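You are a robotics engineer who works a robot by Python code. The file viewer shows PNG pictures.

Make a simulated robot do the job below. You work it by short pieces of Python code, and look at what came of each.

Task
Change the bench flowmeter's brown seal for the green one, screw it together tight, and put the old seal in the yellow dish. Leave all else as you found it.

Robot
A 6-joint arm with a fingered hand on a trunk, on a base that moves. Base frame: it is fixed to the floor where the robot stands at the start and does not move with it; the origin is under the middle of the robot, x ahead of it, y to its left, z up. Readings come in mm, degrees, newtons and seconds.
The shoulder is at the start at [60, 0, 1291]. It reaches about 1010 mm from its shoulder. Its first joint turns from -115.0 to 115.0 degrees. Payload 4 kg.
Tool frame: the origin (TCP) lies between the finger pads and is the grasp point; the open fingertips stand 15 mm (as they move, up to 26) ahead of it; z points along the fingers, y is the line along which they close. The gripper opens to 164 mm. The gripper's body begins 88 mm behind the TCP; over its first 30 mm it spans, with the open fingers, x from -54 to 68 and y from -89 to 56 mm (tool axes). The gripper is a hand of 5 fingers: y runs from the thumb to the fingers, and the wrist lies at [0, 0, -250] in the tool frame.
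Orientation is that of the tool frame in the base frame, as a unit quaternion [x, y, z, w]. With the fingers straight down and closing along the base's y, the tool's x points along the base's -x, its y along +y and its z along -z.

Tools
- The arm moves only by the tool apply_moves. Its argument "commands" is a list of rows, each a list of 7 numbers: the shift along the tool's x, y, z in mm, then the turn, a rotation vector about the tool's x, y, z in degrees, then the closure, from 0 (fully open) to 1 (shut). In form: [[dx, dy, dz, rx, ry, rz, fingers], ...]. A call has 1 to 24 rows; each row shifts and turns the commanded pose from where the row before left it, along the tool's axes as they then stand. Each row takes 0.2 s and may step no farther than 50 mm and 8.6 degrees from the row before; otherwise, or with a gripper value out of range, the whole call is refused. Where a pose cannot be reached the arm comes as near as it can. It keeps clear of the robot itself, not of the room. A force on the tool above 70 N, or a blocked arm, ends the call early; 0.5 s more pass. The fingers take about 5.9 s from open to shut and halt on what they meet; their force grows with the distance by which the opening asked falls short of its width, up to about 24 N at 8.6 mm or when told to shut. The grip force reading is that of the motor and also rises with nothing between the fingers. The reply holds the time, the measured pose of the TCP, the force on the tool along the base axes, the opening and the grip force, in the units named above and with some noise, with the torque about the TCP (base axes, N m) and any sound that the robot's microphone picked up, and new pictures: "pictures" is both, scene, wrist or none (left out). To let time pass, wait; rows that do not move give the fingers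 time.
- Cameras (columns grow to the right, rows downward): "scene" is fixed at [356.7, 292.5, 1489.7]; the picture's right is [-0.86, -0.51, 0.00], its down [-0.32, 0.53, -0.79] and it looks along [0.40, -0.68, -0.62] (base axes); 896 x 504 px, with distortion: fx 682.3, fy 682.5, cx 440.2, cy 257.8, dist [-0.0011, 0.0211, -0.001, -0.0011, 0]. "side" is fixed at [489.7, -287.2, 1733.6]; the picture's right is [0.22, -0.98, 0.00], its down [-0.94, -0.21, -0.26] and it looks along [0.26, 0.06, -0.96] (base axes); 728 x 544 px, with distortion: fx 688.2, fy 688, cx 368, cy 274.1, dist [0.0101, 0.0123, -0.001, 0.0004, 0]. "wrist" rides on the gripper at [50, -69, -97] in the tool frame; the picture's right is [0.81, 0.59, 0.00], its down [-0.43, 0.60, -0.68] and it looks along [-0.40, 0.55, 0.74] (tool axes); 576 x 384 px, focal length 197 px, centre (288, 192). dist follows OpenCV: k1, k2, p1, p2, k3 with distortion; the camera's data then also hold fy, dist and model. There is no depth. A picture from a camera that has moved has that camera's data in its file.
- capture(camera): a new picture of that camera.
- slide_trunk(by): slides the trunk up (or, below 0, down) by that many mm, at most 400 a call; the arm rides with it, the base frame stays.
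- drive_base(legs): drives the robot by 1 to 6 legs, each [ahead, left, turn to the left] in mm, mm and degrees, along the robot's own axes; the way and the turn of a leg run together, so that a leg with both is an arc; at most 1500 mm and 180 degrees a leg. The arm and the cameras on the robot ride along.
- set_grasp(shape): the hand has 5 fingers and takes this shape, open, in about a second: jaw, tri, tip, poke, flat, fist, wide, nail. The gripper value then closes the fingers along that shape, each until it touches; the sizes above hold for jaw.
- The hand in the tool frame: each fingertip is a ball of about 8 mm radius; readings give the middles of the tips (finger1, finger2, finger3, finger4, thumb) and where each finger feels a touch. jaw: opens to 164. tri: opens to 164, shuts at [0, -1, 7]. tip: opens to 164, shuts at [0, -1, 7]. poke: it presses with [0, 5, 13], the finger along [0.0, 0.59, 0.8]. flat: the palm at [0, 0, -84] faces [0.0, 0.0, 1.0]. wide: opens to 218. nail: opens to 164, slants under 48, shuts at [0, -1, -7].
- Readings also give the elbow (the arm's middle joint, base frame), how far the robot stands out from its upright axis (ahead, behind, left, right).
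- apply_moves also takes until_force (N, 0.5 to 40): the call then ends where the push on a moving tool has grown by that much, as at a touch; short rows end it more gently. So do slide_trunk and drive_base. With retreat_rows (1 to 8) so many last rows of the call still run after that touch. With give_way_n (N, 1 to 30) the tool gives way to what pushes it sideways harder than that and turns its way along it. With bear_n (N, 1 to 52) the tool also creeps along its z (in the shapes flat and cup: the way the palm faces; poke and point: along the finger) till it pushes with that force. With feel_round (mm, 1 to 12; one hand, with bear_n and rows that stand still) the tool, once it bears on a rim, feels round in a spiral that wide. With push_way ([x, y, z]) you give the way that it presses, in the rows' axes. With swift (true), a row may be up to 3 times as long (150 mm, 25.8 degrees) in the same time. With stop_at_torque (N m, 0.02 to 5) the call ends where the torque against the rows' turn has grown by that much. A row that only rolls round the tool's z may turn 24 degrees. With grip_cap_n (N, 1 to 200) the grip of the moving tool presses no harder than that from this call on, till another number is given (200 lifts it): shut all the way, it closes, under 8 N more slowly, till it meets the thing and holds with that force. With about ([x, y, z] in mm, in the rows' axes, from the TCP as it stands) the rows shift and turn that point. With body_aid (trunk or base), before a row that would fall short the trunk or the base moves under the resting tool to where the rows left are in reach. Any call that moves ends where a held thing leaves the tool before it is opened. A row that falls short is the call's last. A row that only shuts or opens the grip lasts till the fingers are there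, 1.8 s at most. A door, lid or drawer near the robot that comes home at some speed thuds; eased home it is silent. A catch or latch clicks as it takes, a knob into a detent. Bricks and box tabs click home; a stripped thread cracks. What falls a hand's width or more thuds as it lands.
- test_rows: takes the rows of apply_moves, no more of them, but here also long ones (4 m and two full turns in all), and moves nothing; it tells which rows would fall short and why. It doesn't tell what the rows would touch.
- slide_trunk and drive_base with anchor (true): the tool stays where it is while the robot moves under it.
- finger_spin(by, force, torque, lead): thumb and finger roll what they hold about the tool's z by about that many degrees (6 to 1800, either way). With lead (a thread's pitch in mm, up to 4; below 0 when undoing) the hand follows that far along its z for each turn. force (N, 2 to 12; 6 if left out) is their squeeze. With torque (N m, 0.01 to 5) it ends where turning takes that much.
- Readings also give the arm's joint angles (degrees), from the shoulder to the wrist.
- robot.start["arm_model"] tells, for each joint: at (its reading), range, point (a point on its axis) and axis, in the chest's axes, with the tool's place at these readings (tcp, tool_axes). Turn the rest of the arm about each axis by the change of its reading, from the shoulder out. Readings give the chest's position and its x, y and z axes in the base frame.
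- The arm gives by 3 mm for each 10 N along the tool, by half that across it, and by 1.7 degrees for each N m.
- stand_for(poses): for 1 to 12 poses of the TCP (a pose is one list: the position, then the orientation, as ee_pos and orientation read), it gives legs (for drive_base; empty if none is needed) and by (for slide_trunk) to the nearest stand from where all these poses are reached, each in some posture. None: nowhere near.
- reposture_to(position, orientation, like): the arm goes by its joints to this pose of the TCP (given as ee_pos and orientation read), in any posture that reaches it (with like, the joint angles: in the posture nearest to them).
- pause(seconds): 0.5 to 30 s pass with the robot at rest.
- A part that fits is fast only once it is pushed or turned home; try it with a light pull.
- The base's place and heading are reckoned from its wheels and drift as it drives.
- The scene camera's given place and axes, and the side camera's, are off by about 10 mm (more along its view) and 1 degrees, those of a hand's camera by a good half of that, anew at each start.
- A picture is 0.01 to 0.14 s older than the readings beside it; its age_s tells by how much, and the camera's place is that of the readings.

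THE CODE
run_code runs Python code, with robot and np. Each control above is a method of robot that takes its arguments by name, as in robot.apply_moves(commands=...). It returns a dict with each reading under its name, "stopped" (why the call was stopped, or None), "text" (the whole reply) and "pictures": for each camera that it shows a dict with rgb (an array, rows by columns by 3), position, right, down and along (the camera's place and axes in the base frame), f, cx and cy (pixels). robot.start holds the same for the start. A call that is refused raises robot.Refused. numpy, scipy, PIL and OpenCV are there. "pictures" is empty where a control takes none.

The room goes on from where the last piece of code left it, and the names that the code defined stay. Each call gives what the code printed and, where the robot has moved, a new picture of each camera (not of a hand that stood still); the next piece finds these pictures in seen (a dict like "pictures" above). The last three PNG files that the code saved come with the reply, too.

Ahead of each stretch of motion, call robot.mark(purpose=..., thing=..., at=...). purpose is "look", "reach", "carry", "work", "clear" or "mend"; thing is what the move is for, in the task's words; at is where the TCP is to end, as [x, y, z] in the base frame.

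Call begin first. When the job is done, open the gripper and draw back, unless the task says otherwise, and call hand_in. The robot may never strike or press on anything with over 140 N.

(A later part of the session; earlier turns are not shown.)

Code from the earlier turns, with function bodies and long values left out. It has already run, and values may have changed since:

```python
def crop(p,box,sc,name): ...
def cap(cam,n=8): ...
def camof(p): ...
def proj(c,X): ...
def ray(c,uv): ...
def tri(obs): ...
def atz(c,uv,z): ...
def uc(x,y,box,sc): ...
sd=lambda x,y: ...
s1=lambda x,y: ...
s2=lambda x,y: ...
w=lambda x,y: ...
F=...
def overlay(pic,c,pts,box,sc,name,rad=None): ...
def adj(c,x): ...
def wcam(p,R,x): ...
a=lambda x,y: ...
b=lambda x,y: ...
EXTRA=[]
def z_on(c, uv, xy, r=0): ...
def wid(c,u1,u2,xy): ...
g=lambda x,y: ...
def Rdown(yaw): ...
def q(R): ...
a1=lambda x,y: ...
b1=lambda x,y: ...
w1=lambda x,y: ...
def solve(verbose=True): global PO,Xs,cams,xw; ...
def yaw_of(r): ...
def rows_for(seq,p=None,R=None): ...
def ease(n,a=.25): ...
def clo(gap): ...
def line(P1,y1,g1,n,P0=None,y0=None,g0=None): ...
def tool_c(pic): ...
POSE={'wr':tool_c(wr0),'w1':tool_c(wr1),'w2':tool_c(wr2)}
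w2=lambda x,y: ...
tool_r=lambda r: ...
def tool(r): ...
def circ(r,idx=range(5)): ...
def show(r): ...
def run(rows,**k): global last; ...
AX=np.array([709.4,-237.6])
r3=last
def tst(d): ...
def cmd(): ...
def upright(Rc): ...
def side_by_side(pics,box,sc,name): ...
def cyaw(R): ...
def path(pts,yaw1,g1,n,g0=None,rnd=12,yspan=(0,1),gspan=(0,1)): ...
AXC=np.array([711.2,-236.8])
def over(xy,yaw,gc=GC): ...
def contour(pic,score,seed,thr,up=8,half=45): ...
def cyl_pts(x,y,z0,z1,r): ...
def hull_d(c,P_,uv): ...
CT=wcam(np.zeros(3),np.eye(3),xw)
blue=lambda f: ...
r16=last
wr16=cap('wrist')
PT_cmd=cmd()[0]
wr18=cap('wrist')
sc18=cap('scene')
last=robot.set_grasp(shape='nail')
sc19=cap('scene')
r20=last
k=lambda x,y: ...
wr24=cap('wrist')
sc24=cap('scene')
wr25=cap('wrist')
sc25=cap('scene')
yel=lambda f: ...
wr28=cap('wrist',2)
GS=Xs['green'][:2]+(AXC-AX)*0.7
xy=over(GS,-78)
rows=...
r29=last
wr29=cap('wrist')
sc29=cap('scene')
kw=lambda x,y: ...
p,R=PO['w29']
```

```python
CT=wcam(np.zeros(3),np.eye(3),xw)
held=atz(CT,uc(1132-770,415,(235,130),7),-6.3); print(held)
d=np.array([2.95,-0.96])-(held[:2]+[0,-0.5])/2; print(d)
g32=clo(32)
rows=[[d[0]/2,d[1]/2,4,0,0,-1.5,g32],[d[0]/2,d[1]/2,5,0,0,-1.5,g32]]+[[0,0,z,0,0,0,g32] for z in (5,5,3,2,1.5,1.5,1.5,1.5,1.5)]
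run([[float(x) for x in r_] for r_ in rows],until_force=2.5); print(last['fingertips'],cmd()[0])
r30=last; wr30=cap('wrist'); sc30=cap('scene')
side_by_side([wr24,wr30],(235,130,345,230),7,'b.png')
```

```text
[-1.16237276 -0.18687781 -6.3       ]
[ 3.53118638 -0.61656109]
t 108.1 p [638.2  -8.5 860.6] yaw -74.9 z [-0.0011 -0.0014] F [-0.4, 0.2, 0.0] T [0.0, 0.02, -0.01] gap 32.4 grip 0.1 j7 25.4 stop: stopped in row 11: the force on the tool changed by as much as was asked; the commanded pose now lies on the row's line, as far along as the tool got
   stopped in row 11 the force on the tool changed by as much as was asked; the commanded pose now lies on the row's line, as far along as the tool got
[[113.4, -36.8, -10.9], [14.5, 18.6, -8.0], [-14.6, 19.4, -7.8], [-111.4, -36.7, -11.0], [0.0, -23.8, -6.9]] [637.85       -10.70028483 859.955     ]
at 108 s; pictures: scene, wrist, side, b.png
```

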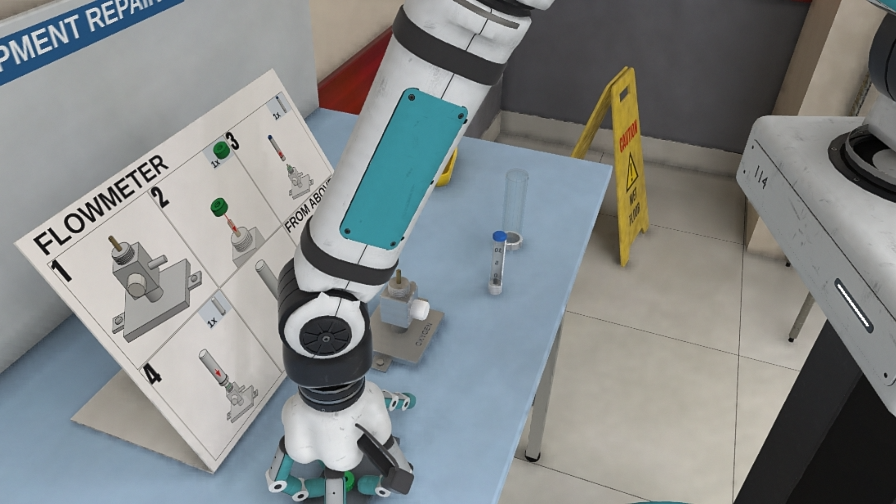

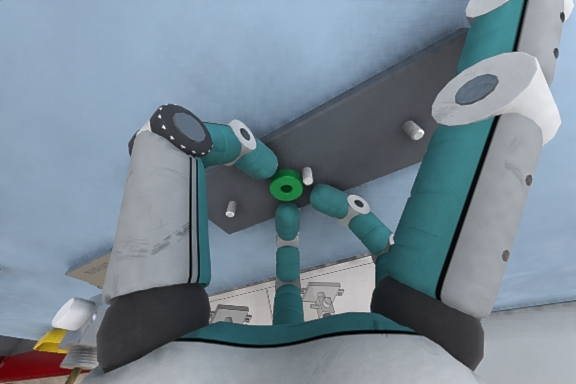

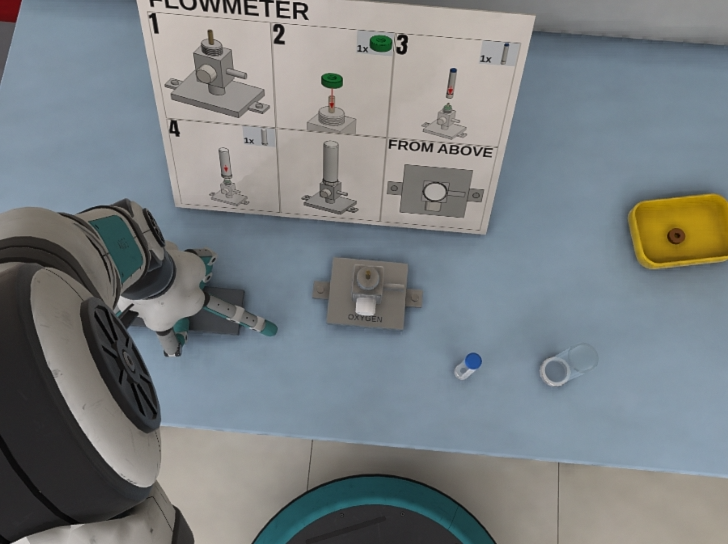

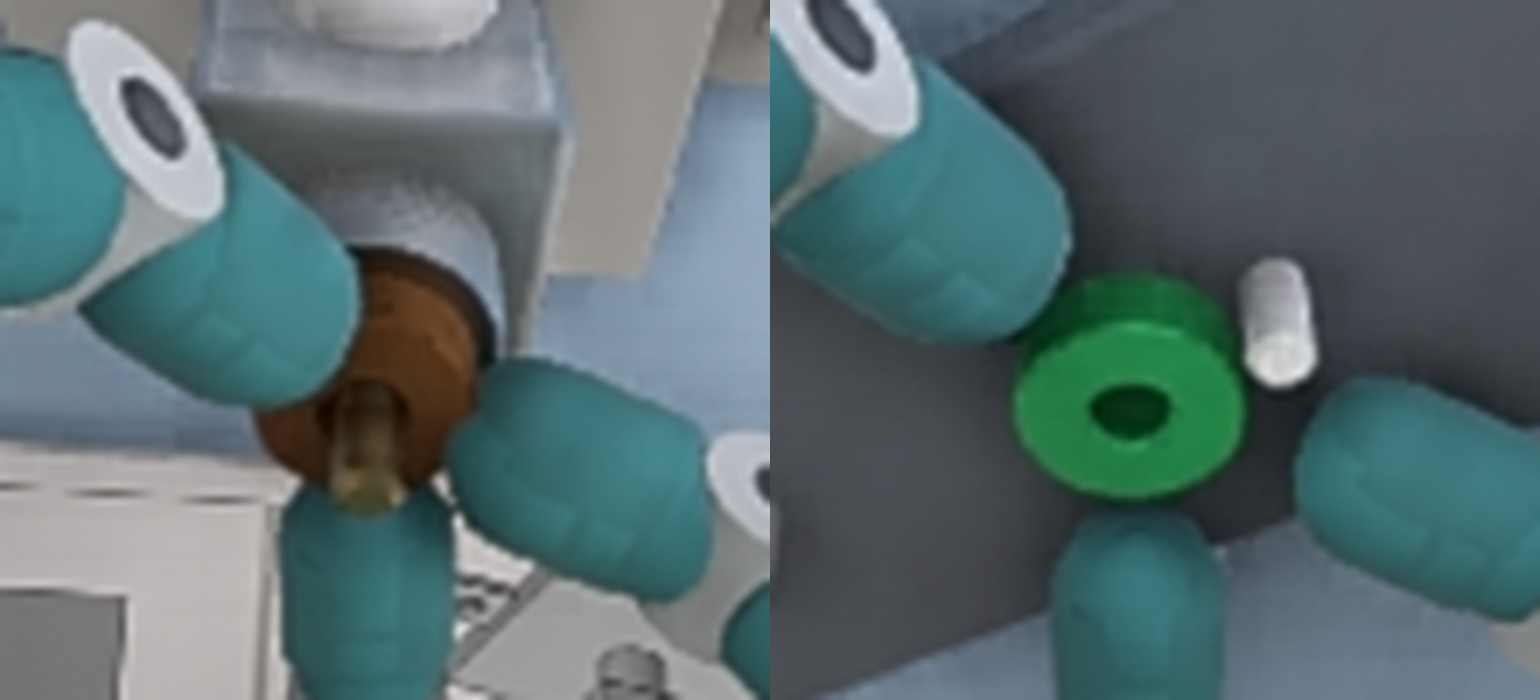

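```python
run([[0,0,0,0,0,0,1.]],grip_cap_n=7,bear_n=2.5); print(last['fingertips'])
r31=last; wr31=cap('wrist')
side_by_side([wr30,wr31],(235,130,345,230),7,'b.png')
```

```text
t 109.6 p [636.2  -9.6 860. ] yaw -74.9 z [-0.0021 -0.0018] F [0.5, -0.7, 0.2] T [-0.04, 0.0, 0.02] gap 19.0 grip 7.0 j7 25.5 stop: None
   touch [None, [6.6, 8.6, -8.0], [-6.5, 9.0, -6.3], None, [-0.4, -10.7, -7.7]]
[[104.4, -34.0, -3.3], [9.2, 12.7, -8.0], [-10.5, 13.2, -7.8], [-101.7, -33.4, -2.5], [0.3, -16.4, -7.7]]
at 110 s; pictures: scene, wrist, side, b.png
```

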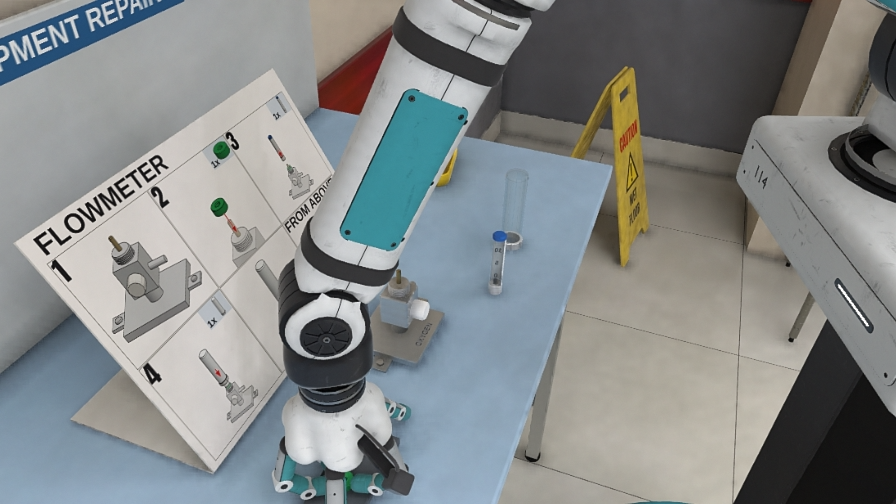

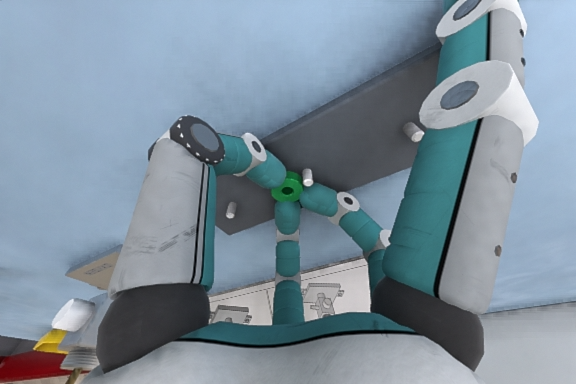

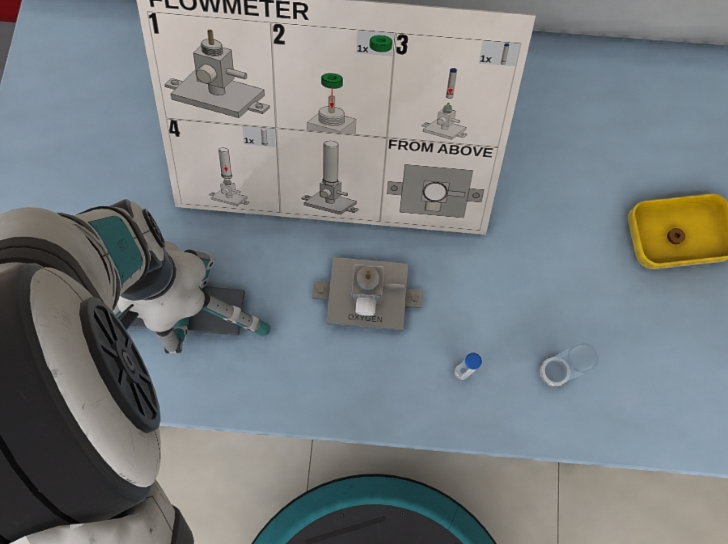

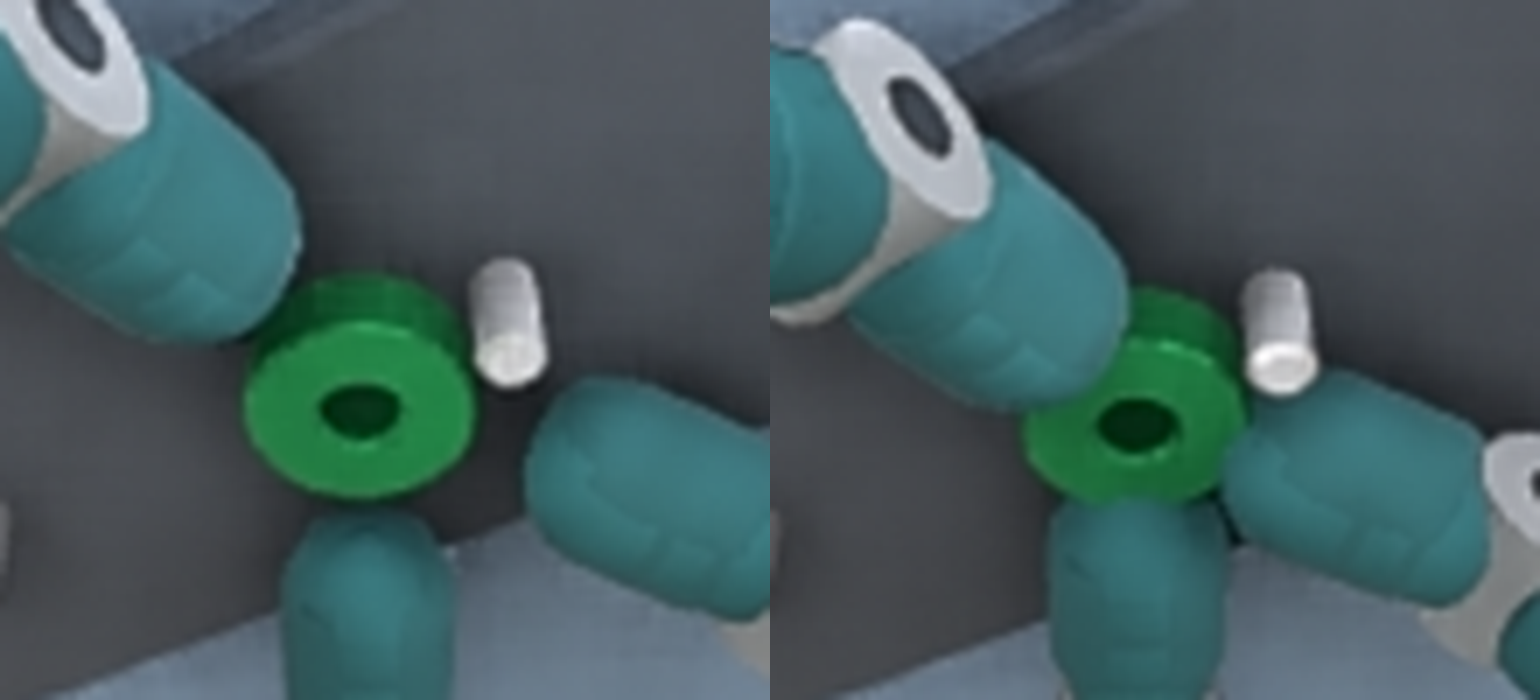

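```python
robot.mark(purpose='carry',thing='green seal',at=[711,-236,938])
run([[0,0,-z,0,0,0,1.] for z in (4,8,8,8)]); print(last['fingertips'])
r32=last; wr32=cap('wrist')
side_by_side([wr31,wr32],(235,130,345,230),7,'b.png')
```

```text
t 111.0 p [637.2  -8.6 887. ] yaw -74.9 z [-0.0009 -0.0024] F [0.7, -0.2, -0.6] T [0.03, 0.01, -0.01] gap 18.1 grip 7.3 j7 25.5 stop: None
   touch [None, [6.0, 8.2, -8.9], [-7.4, 8.2, -8.1], None, [-0.3, -9.9, -8.1]]
[[89.0, -29.5, 5.3], [9.2, 12.7, -8.0], [-10.0, 14.1, -8.0], [-93.7, -30.4, 4.3], [0.3, -16.4, -7.7]]
at 111 s; pictures: scene, wrist, side, b.png
```

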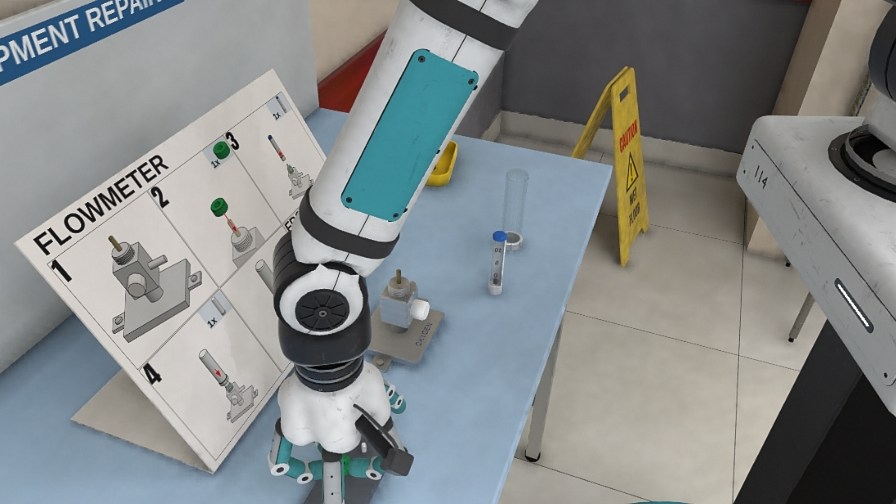

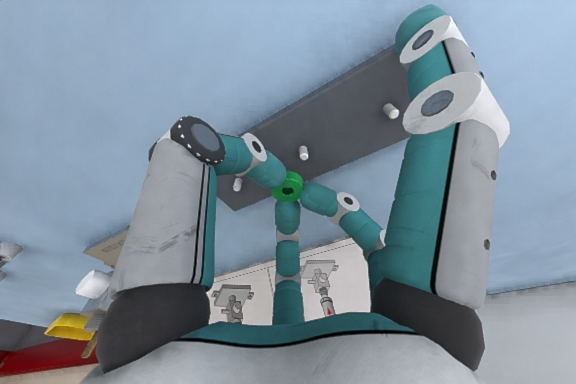

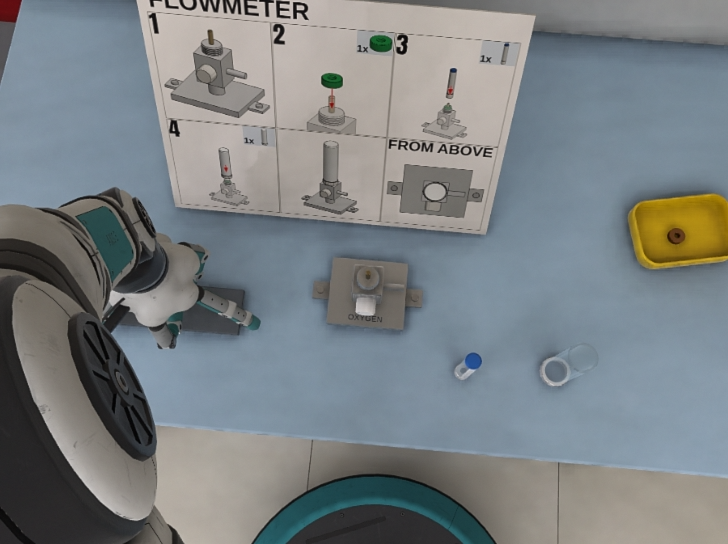

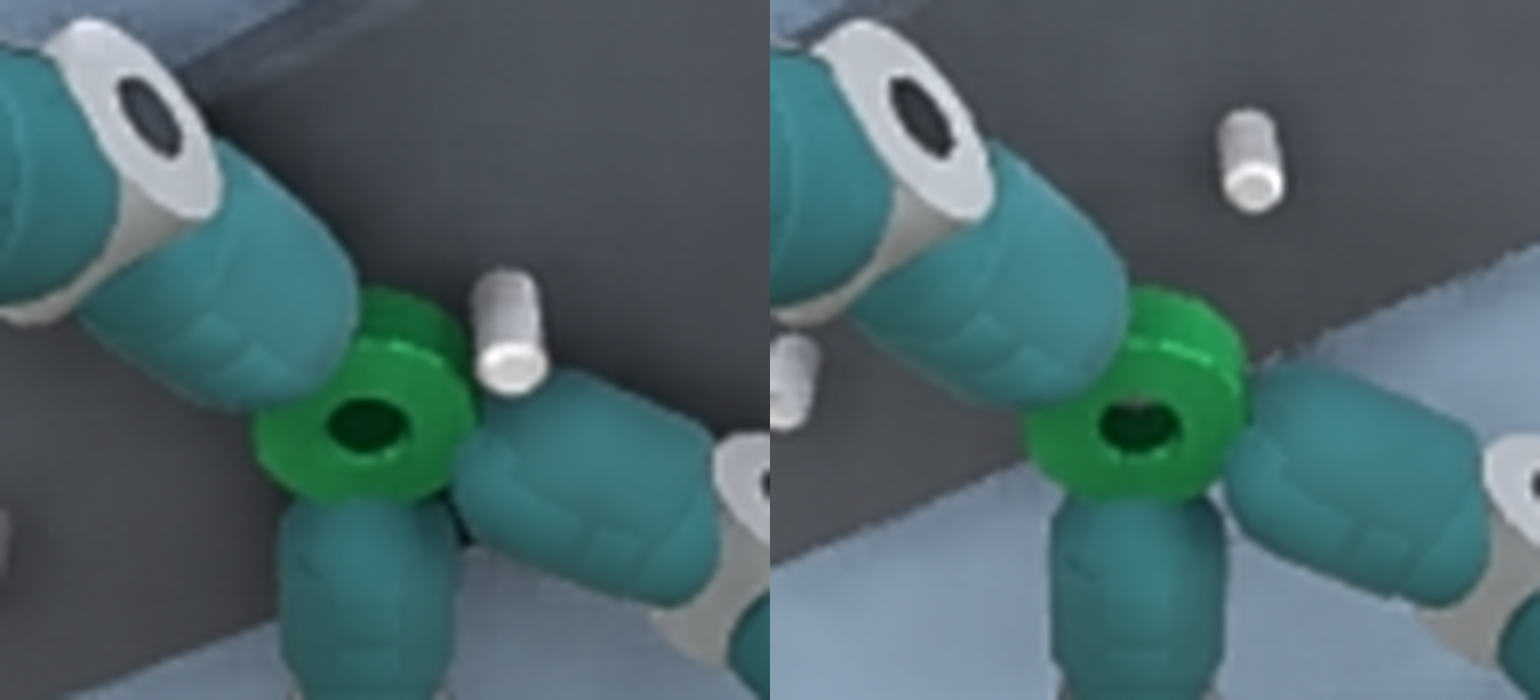

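```python
rows=path([[655,-70,988],[711.4,-236.3,988],[711.4,-236.3,963]],-40,1.,15,rnd=14,yspan=(0,.8))
run(rows); print(last['fingertips'],cmd()[0])
r33=last; wr33=cap('wrist'); sc33=cap('scene')
side_by_side([sc25,sc33],(375,245,425,305),14,'a.png')
side_by_side([wr25,wr33],(250,110,330,210),9,'b.png')
```

```text
t 114.9 p [ 710.8 -234.9  962.3] yaw -39.9 z [-0.0011  0.004 ] F [0.8, -0.2, -0.1] T [0.03, 0.01, 0.03] gap 18.6 grip 6.9 j7 -36.8 stop: None
   touch [None, [6.4, 8.0, -8.4], [-6.9, 7.9, -8.4], None, [0.5, -8.7, -7.6]]
[[89.0, -29.5, 5.3], [9.2, 12.7, -8.0], [-9.1, 14.2, -9.1], [-88.9, -29.7, 5.1], [0.3, -16.4, -7.7]] [ 711.30022368 -236.29915521  962.74500015]
at 115 s; pictures: scene, wrist, side, a.png, b.png
```

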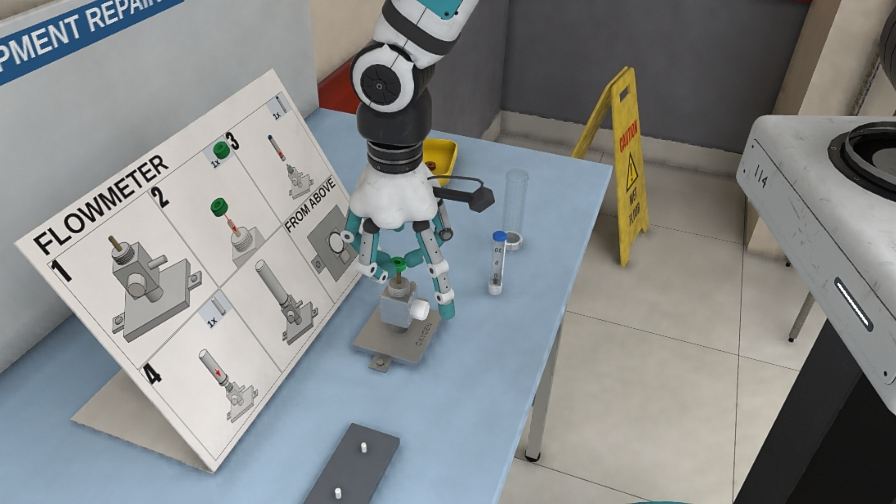

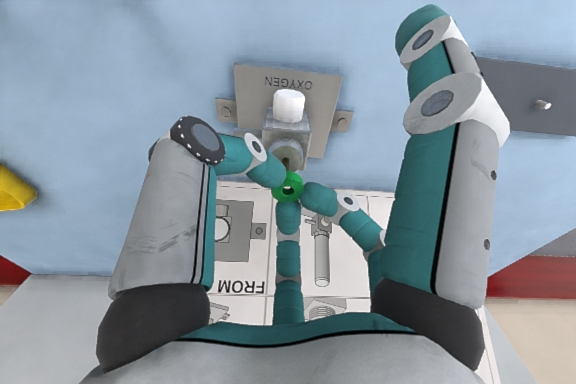

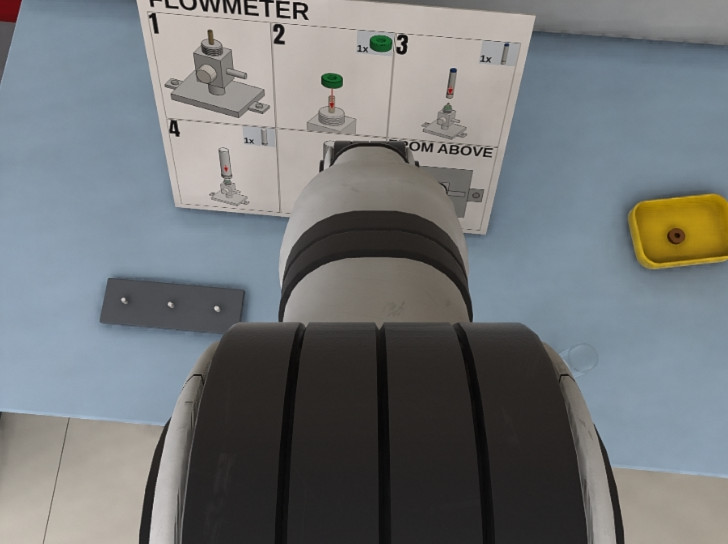

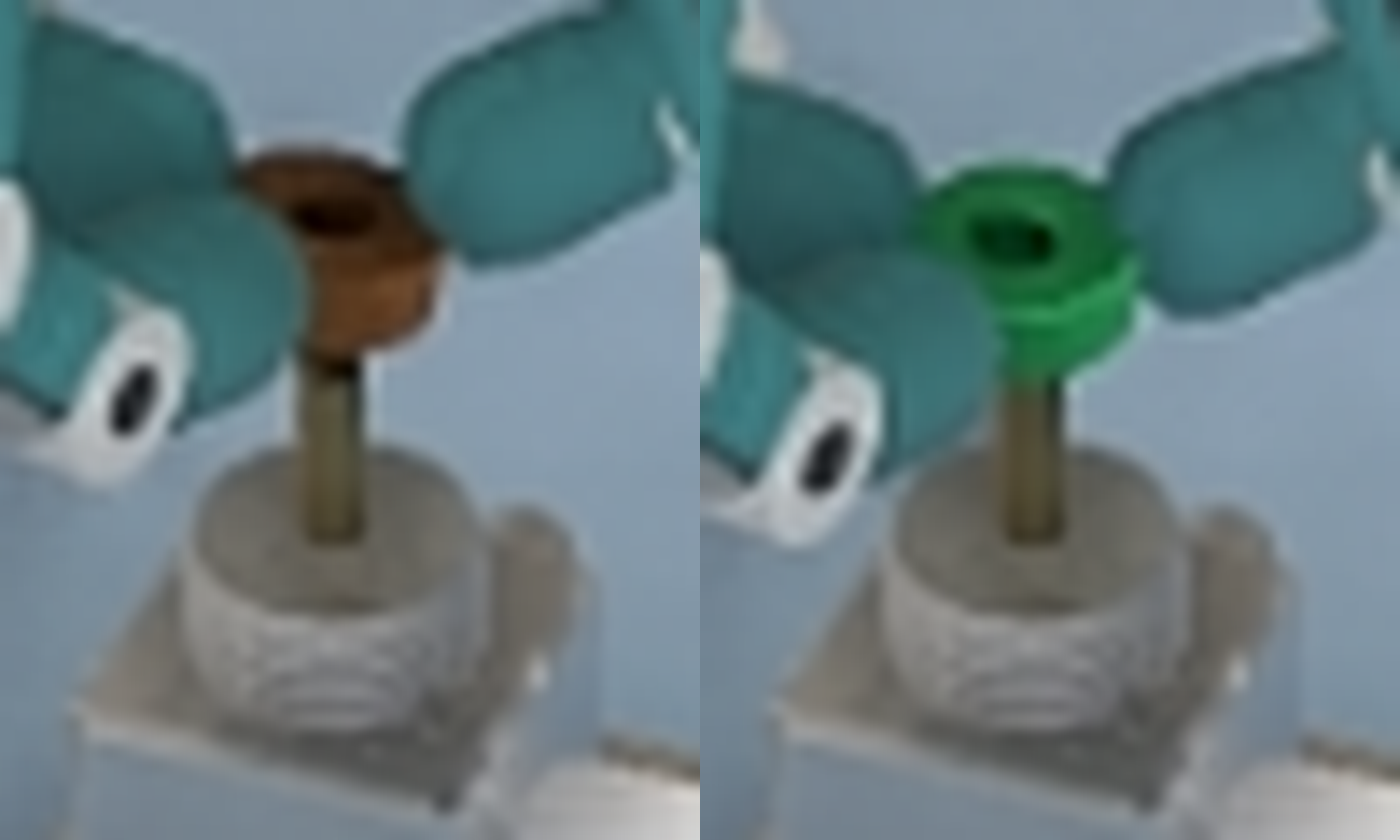

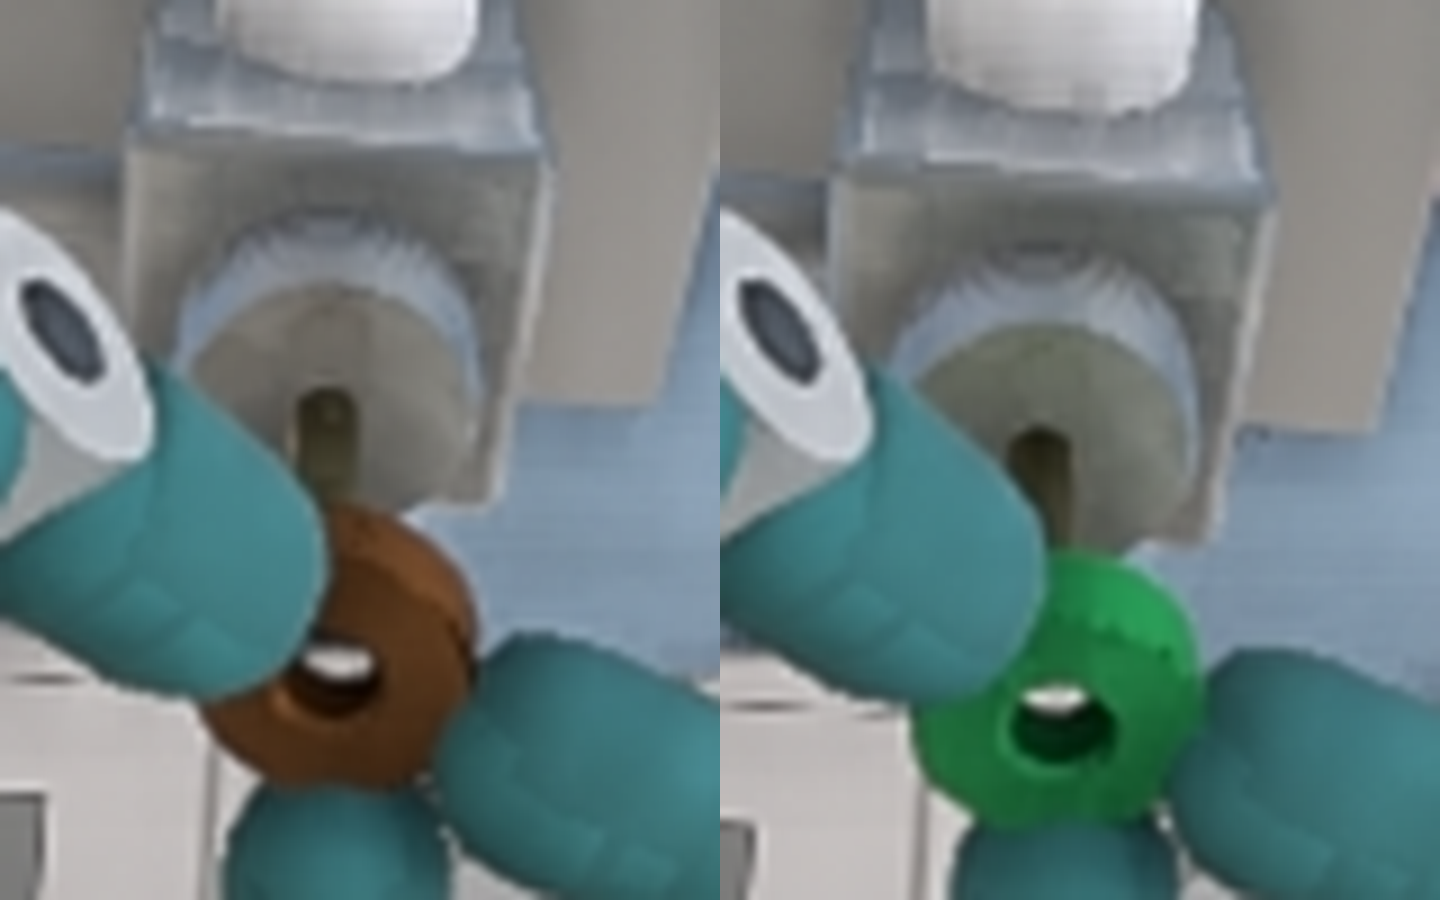

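```python
def lat(c,uv_obj,z_obj,uv_ref,z_ref):
    A=atz(c,uv_obj,z_obj); B=atz(c,uv_ref,z_ref); d=(B-c['pos'])[:2]; d/=np.linalg.norm(d); n=np.array([-d[1],d[0]])
    return n,float(n@(A-B)[:2]),d,float(d@(A-B)[:2])
p,R=tool(r33); cw=wcam(p,R,xw)
zs=p[2]+8.4; zb=936.8
L1=lat(cams['sc'],uc(313,240,(375,245),14),zs,uc(335,528,(375,245),14),zb)
L2=lat(cw,uc(340,724,(250,110),9),zs,uc(321,459,(250,110),9),zb)
print(L1,L2); off=np.linalg.solve([L1[0],L2[0]],[L1[1],L2[1]]); print(off,off@L1[2],off@L2[2])
```

```text
(array([0.84145744, 0.5403234 ]), 1.3487381016177213, array([ 0.5403234 , -0.84145744]), -1.757396528975292) (array([-0.24533556,  0.96943822]), 1.1029231110479898, array([0.96943822, 0.24533556]), -0.8132656459115399)
[0.75037639 1.32759066] -0.7116651069543816 1.0531487560302153
at 115 s; pictures: none, as the robot has not moved
```

```python
def wrows(ds,g):
    R=cmd()[1]; return [[*map(float,R.T@np.array(d_,float)),0,0,0,g] for d_ in ds]
run(wrows([[-.5,-1.3,-1.5],[0,0,-1.5]],1.),until_force=2)
r34=last; wr34=cap('wrist'); sc34=cap('scene')
side_by_side([sc33,sc34],(375,245,425,305),14,'a.png')
side_by_side([wr33,wr34],(250,110,330,210),9,'b.png')
```

```text
t 115.7 p [ 708.6 -236.2  958.6] yaw -39.9 z [-0.0027  0.0029] F [0.2, -0.5, 0.1] T [-0.01, 0.04, 0.01] gap 18.4 grip 7.1 j7 -36.9 stop: None
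   touch [None, [5.8, 8.1, -7.5], [-6.9, 7.9, -7.6], None, [-0.1, -10.3, -8.1]]
at 116 s; pictures: scene, wrist, side, a.png, b.png
```

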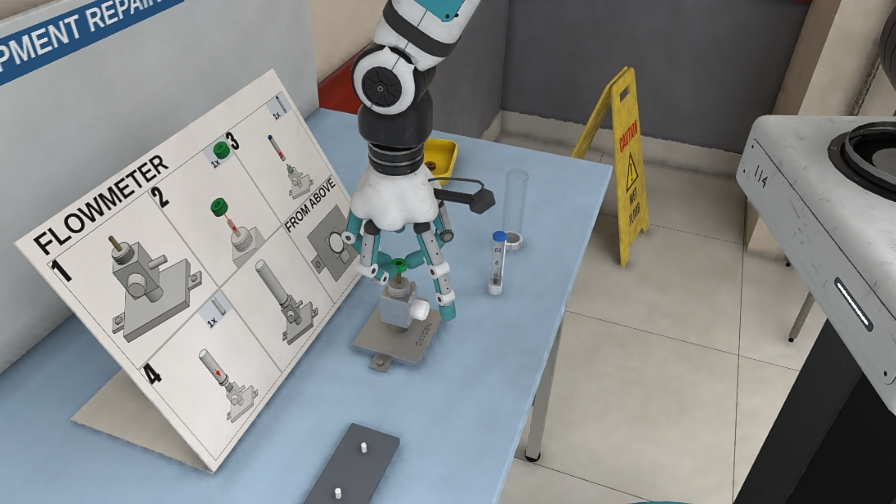

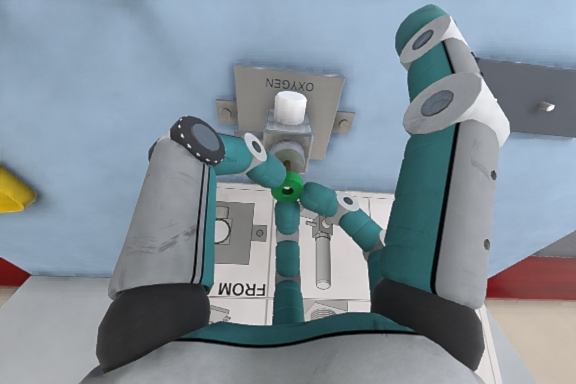

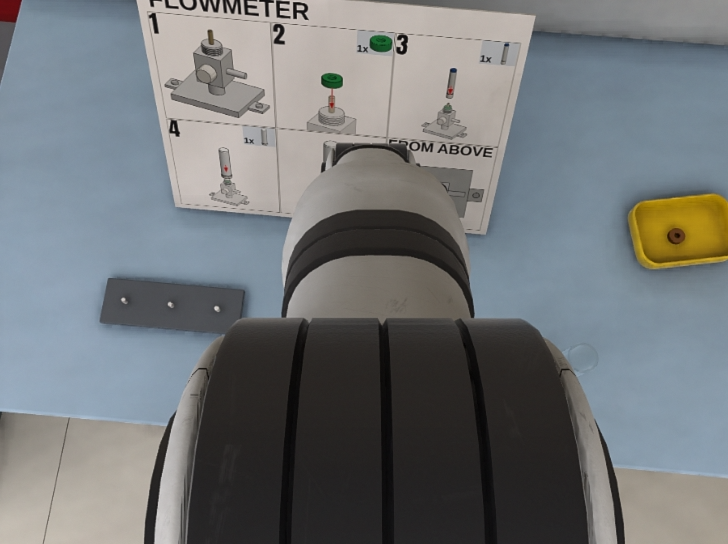

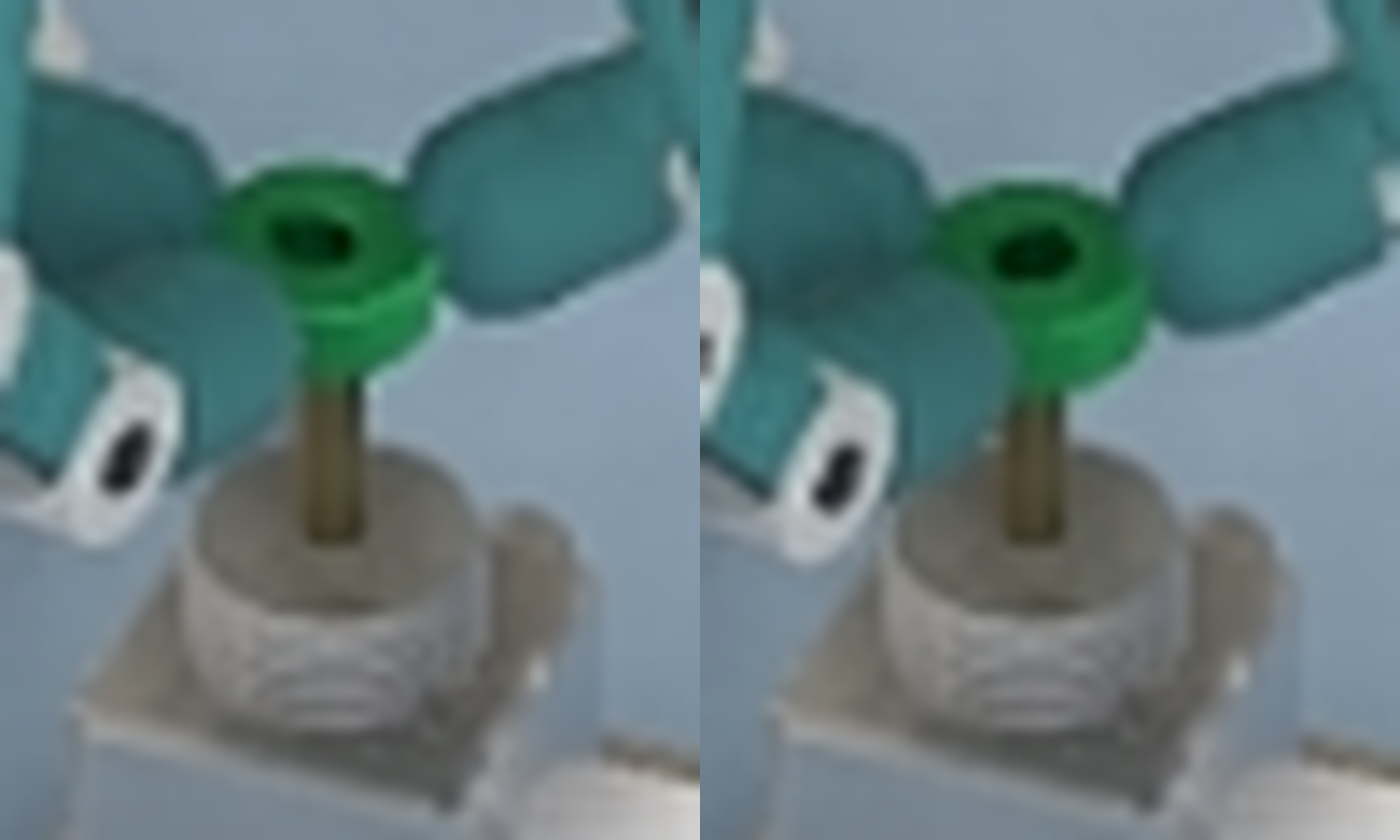

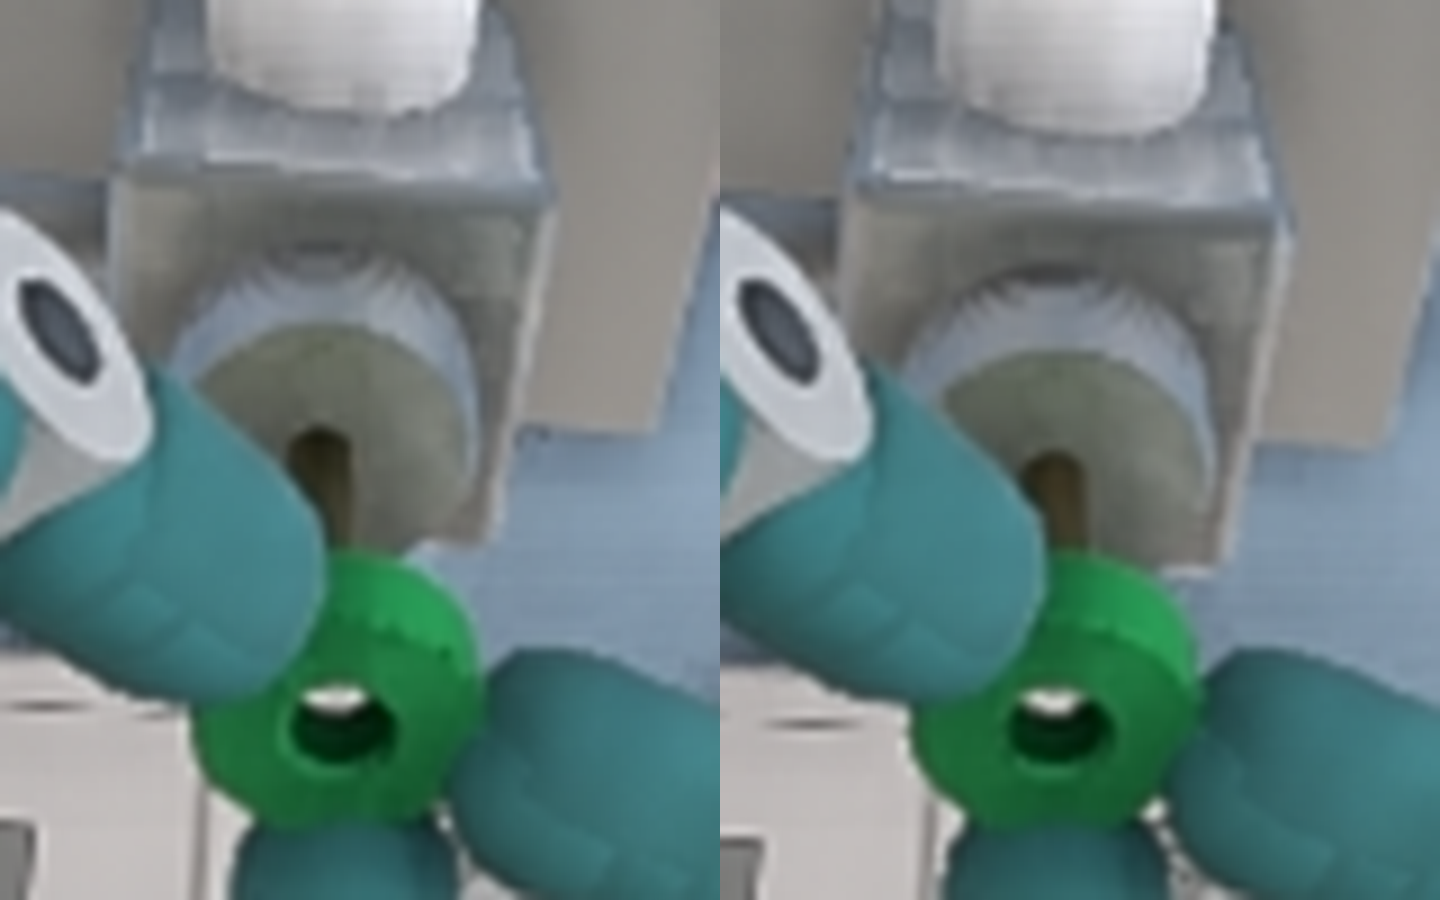

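```python
run(wrows([[.2,0,-1.5],[0,0,-1.5],[0,0,-2],[0,0,-3],[0,0,-3],[0,0,-3],[0,0,-3],[0,0,-2],[0,0,-1.5],[0,0,-1.5],[0,0,-1.5],[0,0,-1.5]],1.),until_force=2.5); print(cmd()[0])
r35=last; wr35=cap('wrist'); sc35=cap('scene')
side_by_side([sc24,sc35],(375,255,425,315),14,'a.png')
side_by_side([wr24,wr35],(250,130,330,220),9,'b.png')
```

```text
t 118.9 p [ 709.3 -236.8  936.4] yaw -39.9 z [-0.0003  0.003 ] F [0.7, -0.8, 0.8] T [-0.03, -0.02, 0.04] gap 18.9 grip 6.9 j7 -36.9 stop: stopped in row 12: the force on the tool changed by as much as was asked; the commanded pose now lies on the row's line, as far along as the tool got
   touch [None, [5.6, 8.2, -8.7], [-7.1, 8.1, -8.0], None, [-0.4, -10.0, -8.3]]
   stopped in row 12 the force on the tool changed by as much as was asked; the commanded pose now lies on the row's line, as far along as the tool got
[ 711.05008483 -237.84991517  935.955     ]
at 119 s; pictures: scene, wrist, side, a.png, b.png
```

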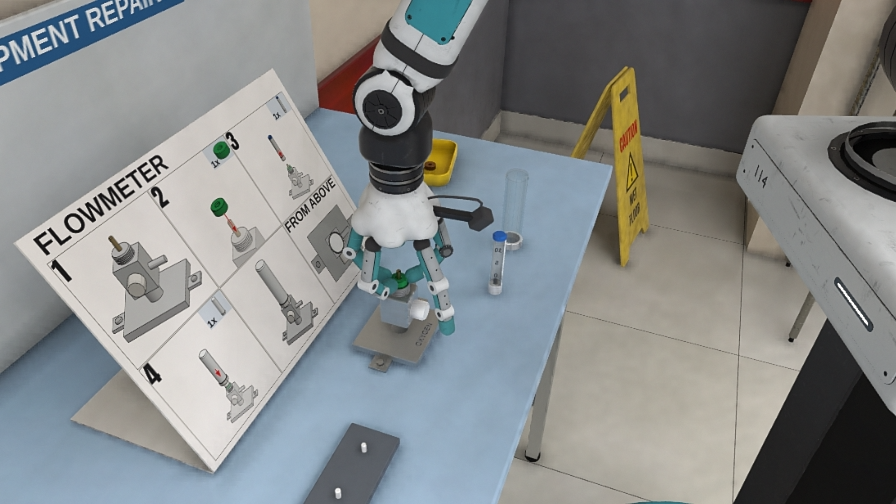

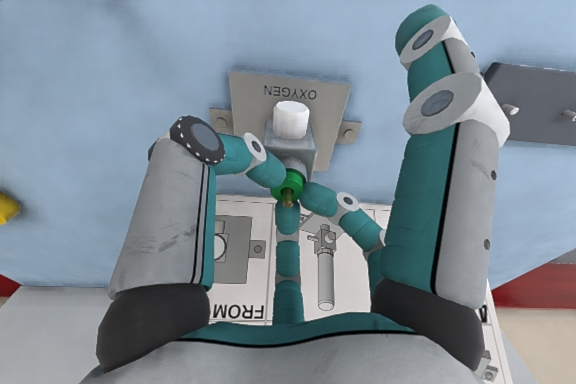

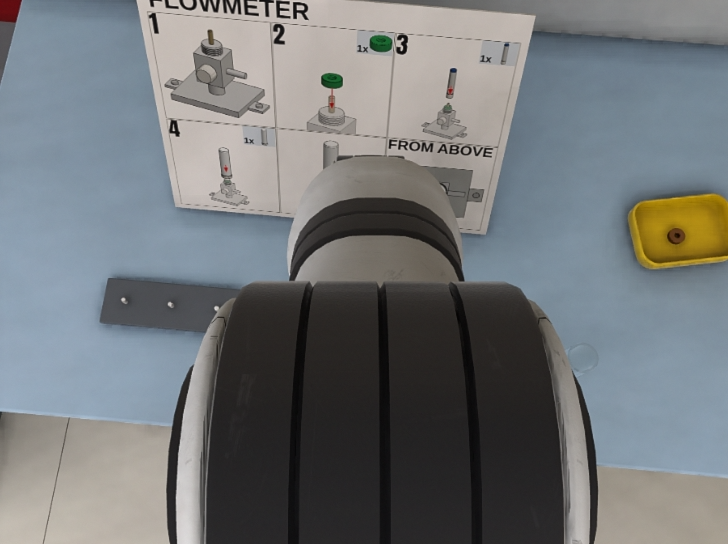

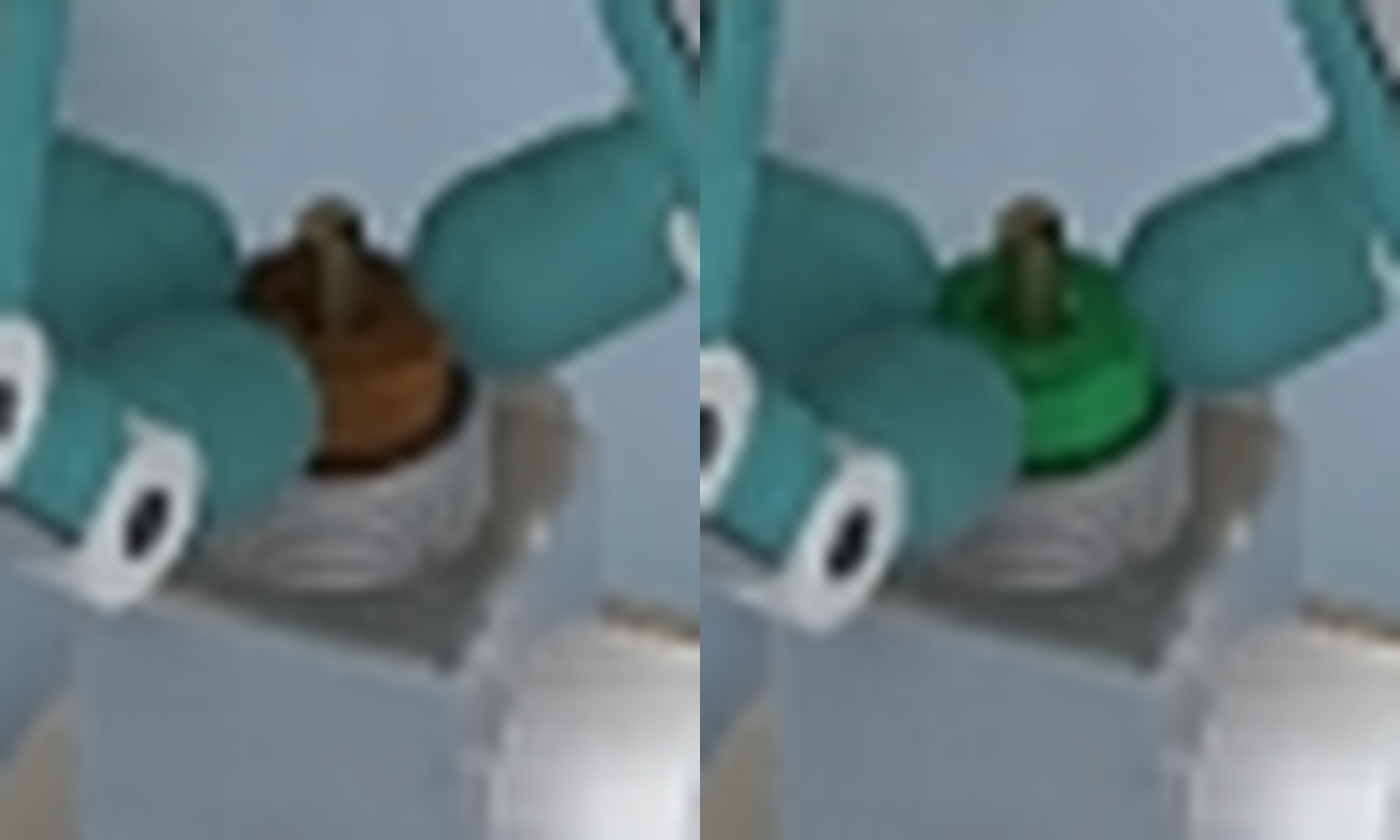

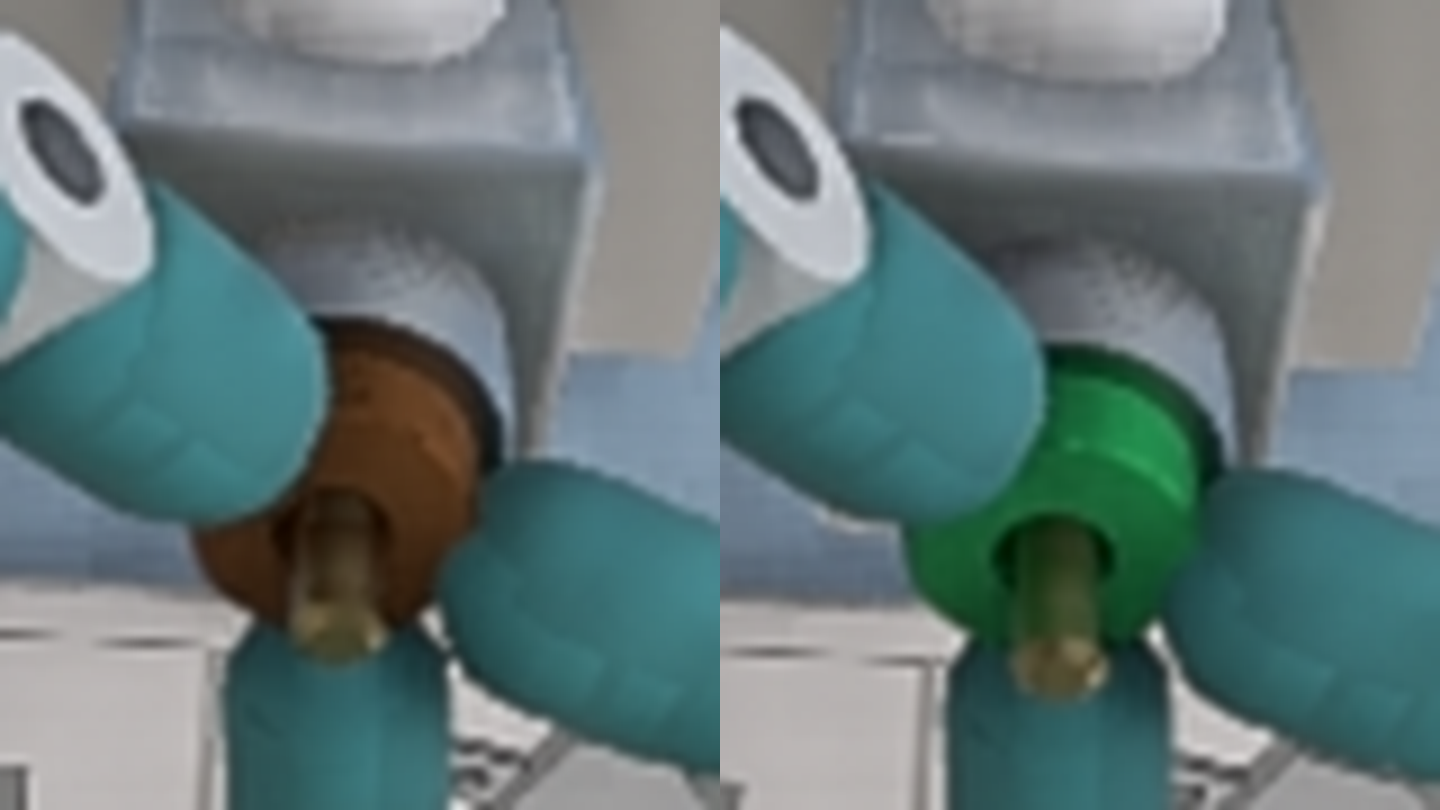

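```python
robot.mark(purpose='clear',thing='green seal',at=[711,-238,1000])
g=clo(36)
run([[0,0,0,0,0,0,clo(30)]]+[[0,0,-z,0,0,0,clo(gg)] for z,gg in ((4,35),(10,40),(16,45),(16,50),(12,55),(6,60))])
last=robot.set_grasp(shape='jaw'); show(last)
r36=last; wr36=cap('wrist'); sc36=cap('scene')
side_by_side([sc19,sc36],(375,255,425,315),12,'c.png')
robot.mark(purpose='reach',thing='flowmeter inner tube',at=[640,-376,914])
rows=path([[PT_cmd[0],PT_cmd[1],1003],[PT_cmd[0],PT_cmd[1],975]],None,clo(44),22,g0=0,rnd=8)
run(rows)
run(path([[None,None,PT_cmd[2]]],None,clo(36),6,g0=clo(44),gspan=(.5,1)))
r37=last; wr37=cap('wrist'); sc37=cap('scene')
side_by_side([sc18,sc37],(460,215,540,305),8,'a.png')
side_by_side([wr18,wr37],(245,100,330,240),6,'b.png')
```

```text
t 121.6 p [ 710.1 -236.4 1000.4] yaw -39.9 z [0.0015 0.0016] F [0.1, 0.5, 0.2] T [-0.01, 0.0, -0.04] gap 54.1 grip 0.2 j7 -36.9 stop: None
t 122.5 p [ 709.8 -236.1 1000.7] yaw -39.9 z [0.001  0.0015] F [0.6, 0.0, -0.3] T [0.02, 0.0, 0.01] gap 156.1 grip 0.1 j7 -36.9 stop: None
t 127.9 p [ 639.4 -376.2  976.1] yaw -39.9 z [-0.0009  0.0038] F [0.6, -0.6, 0.8] T [0.02, -0.01, -0.02] gap 45.9 grip 0.0 j7 -54.1 stop: None
t 129.6 p [ 640.3 -376.2  914.7] yaw -40.0 z [-0.0002  0.002 ] F [-0.5, 0.9, -0.1] T [0.0, 0.0, -0.03] gap 35.4 grip 0.0 j7 -54.5 stop: None
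at 130 s; pictures: scene, wrist, side, c.png, a.png, b.png
```

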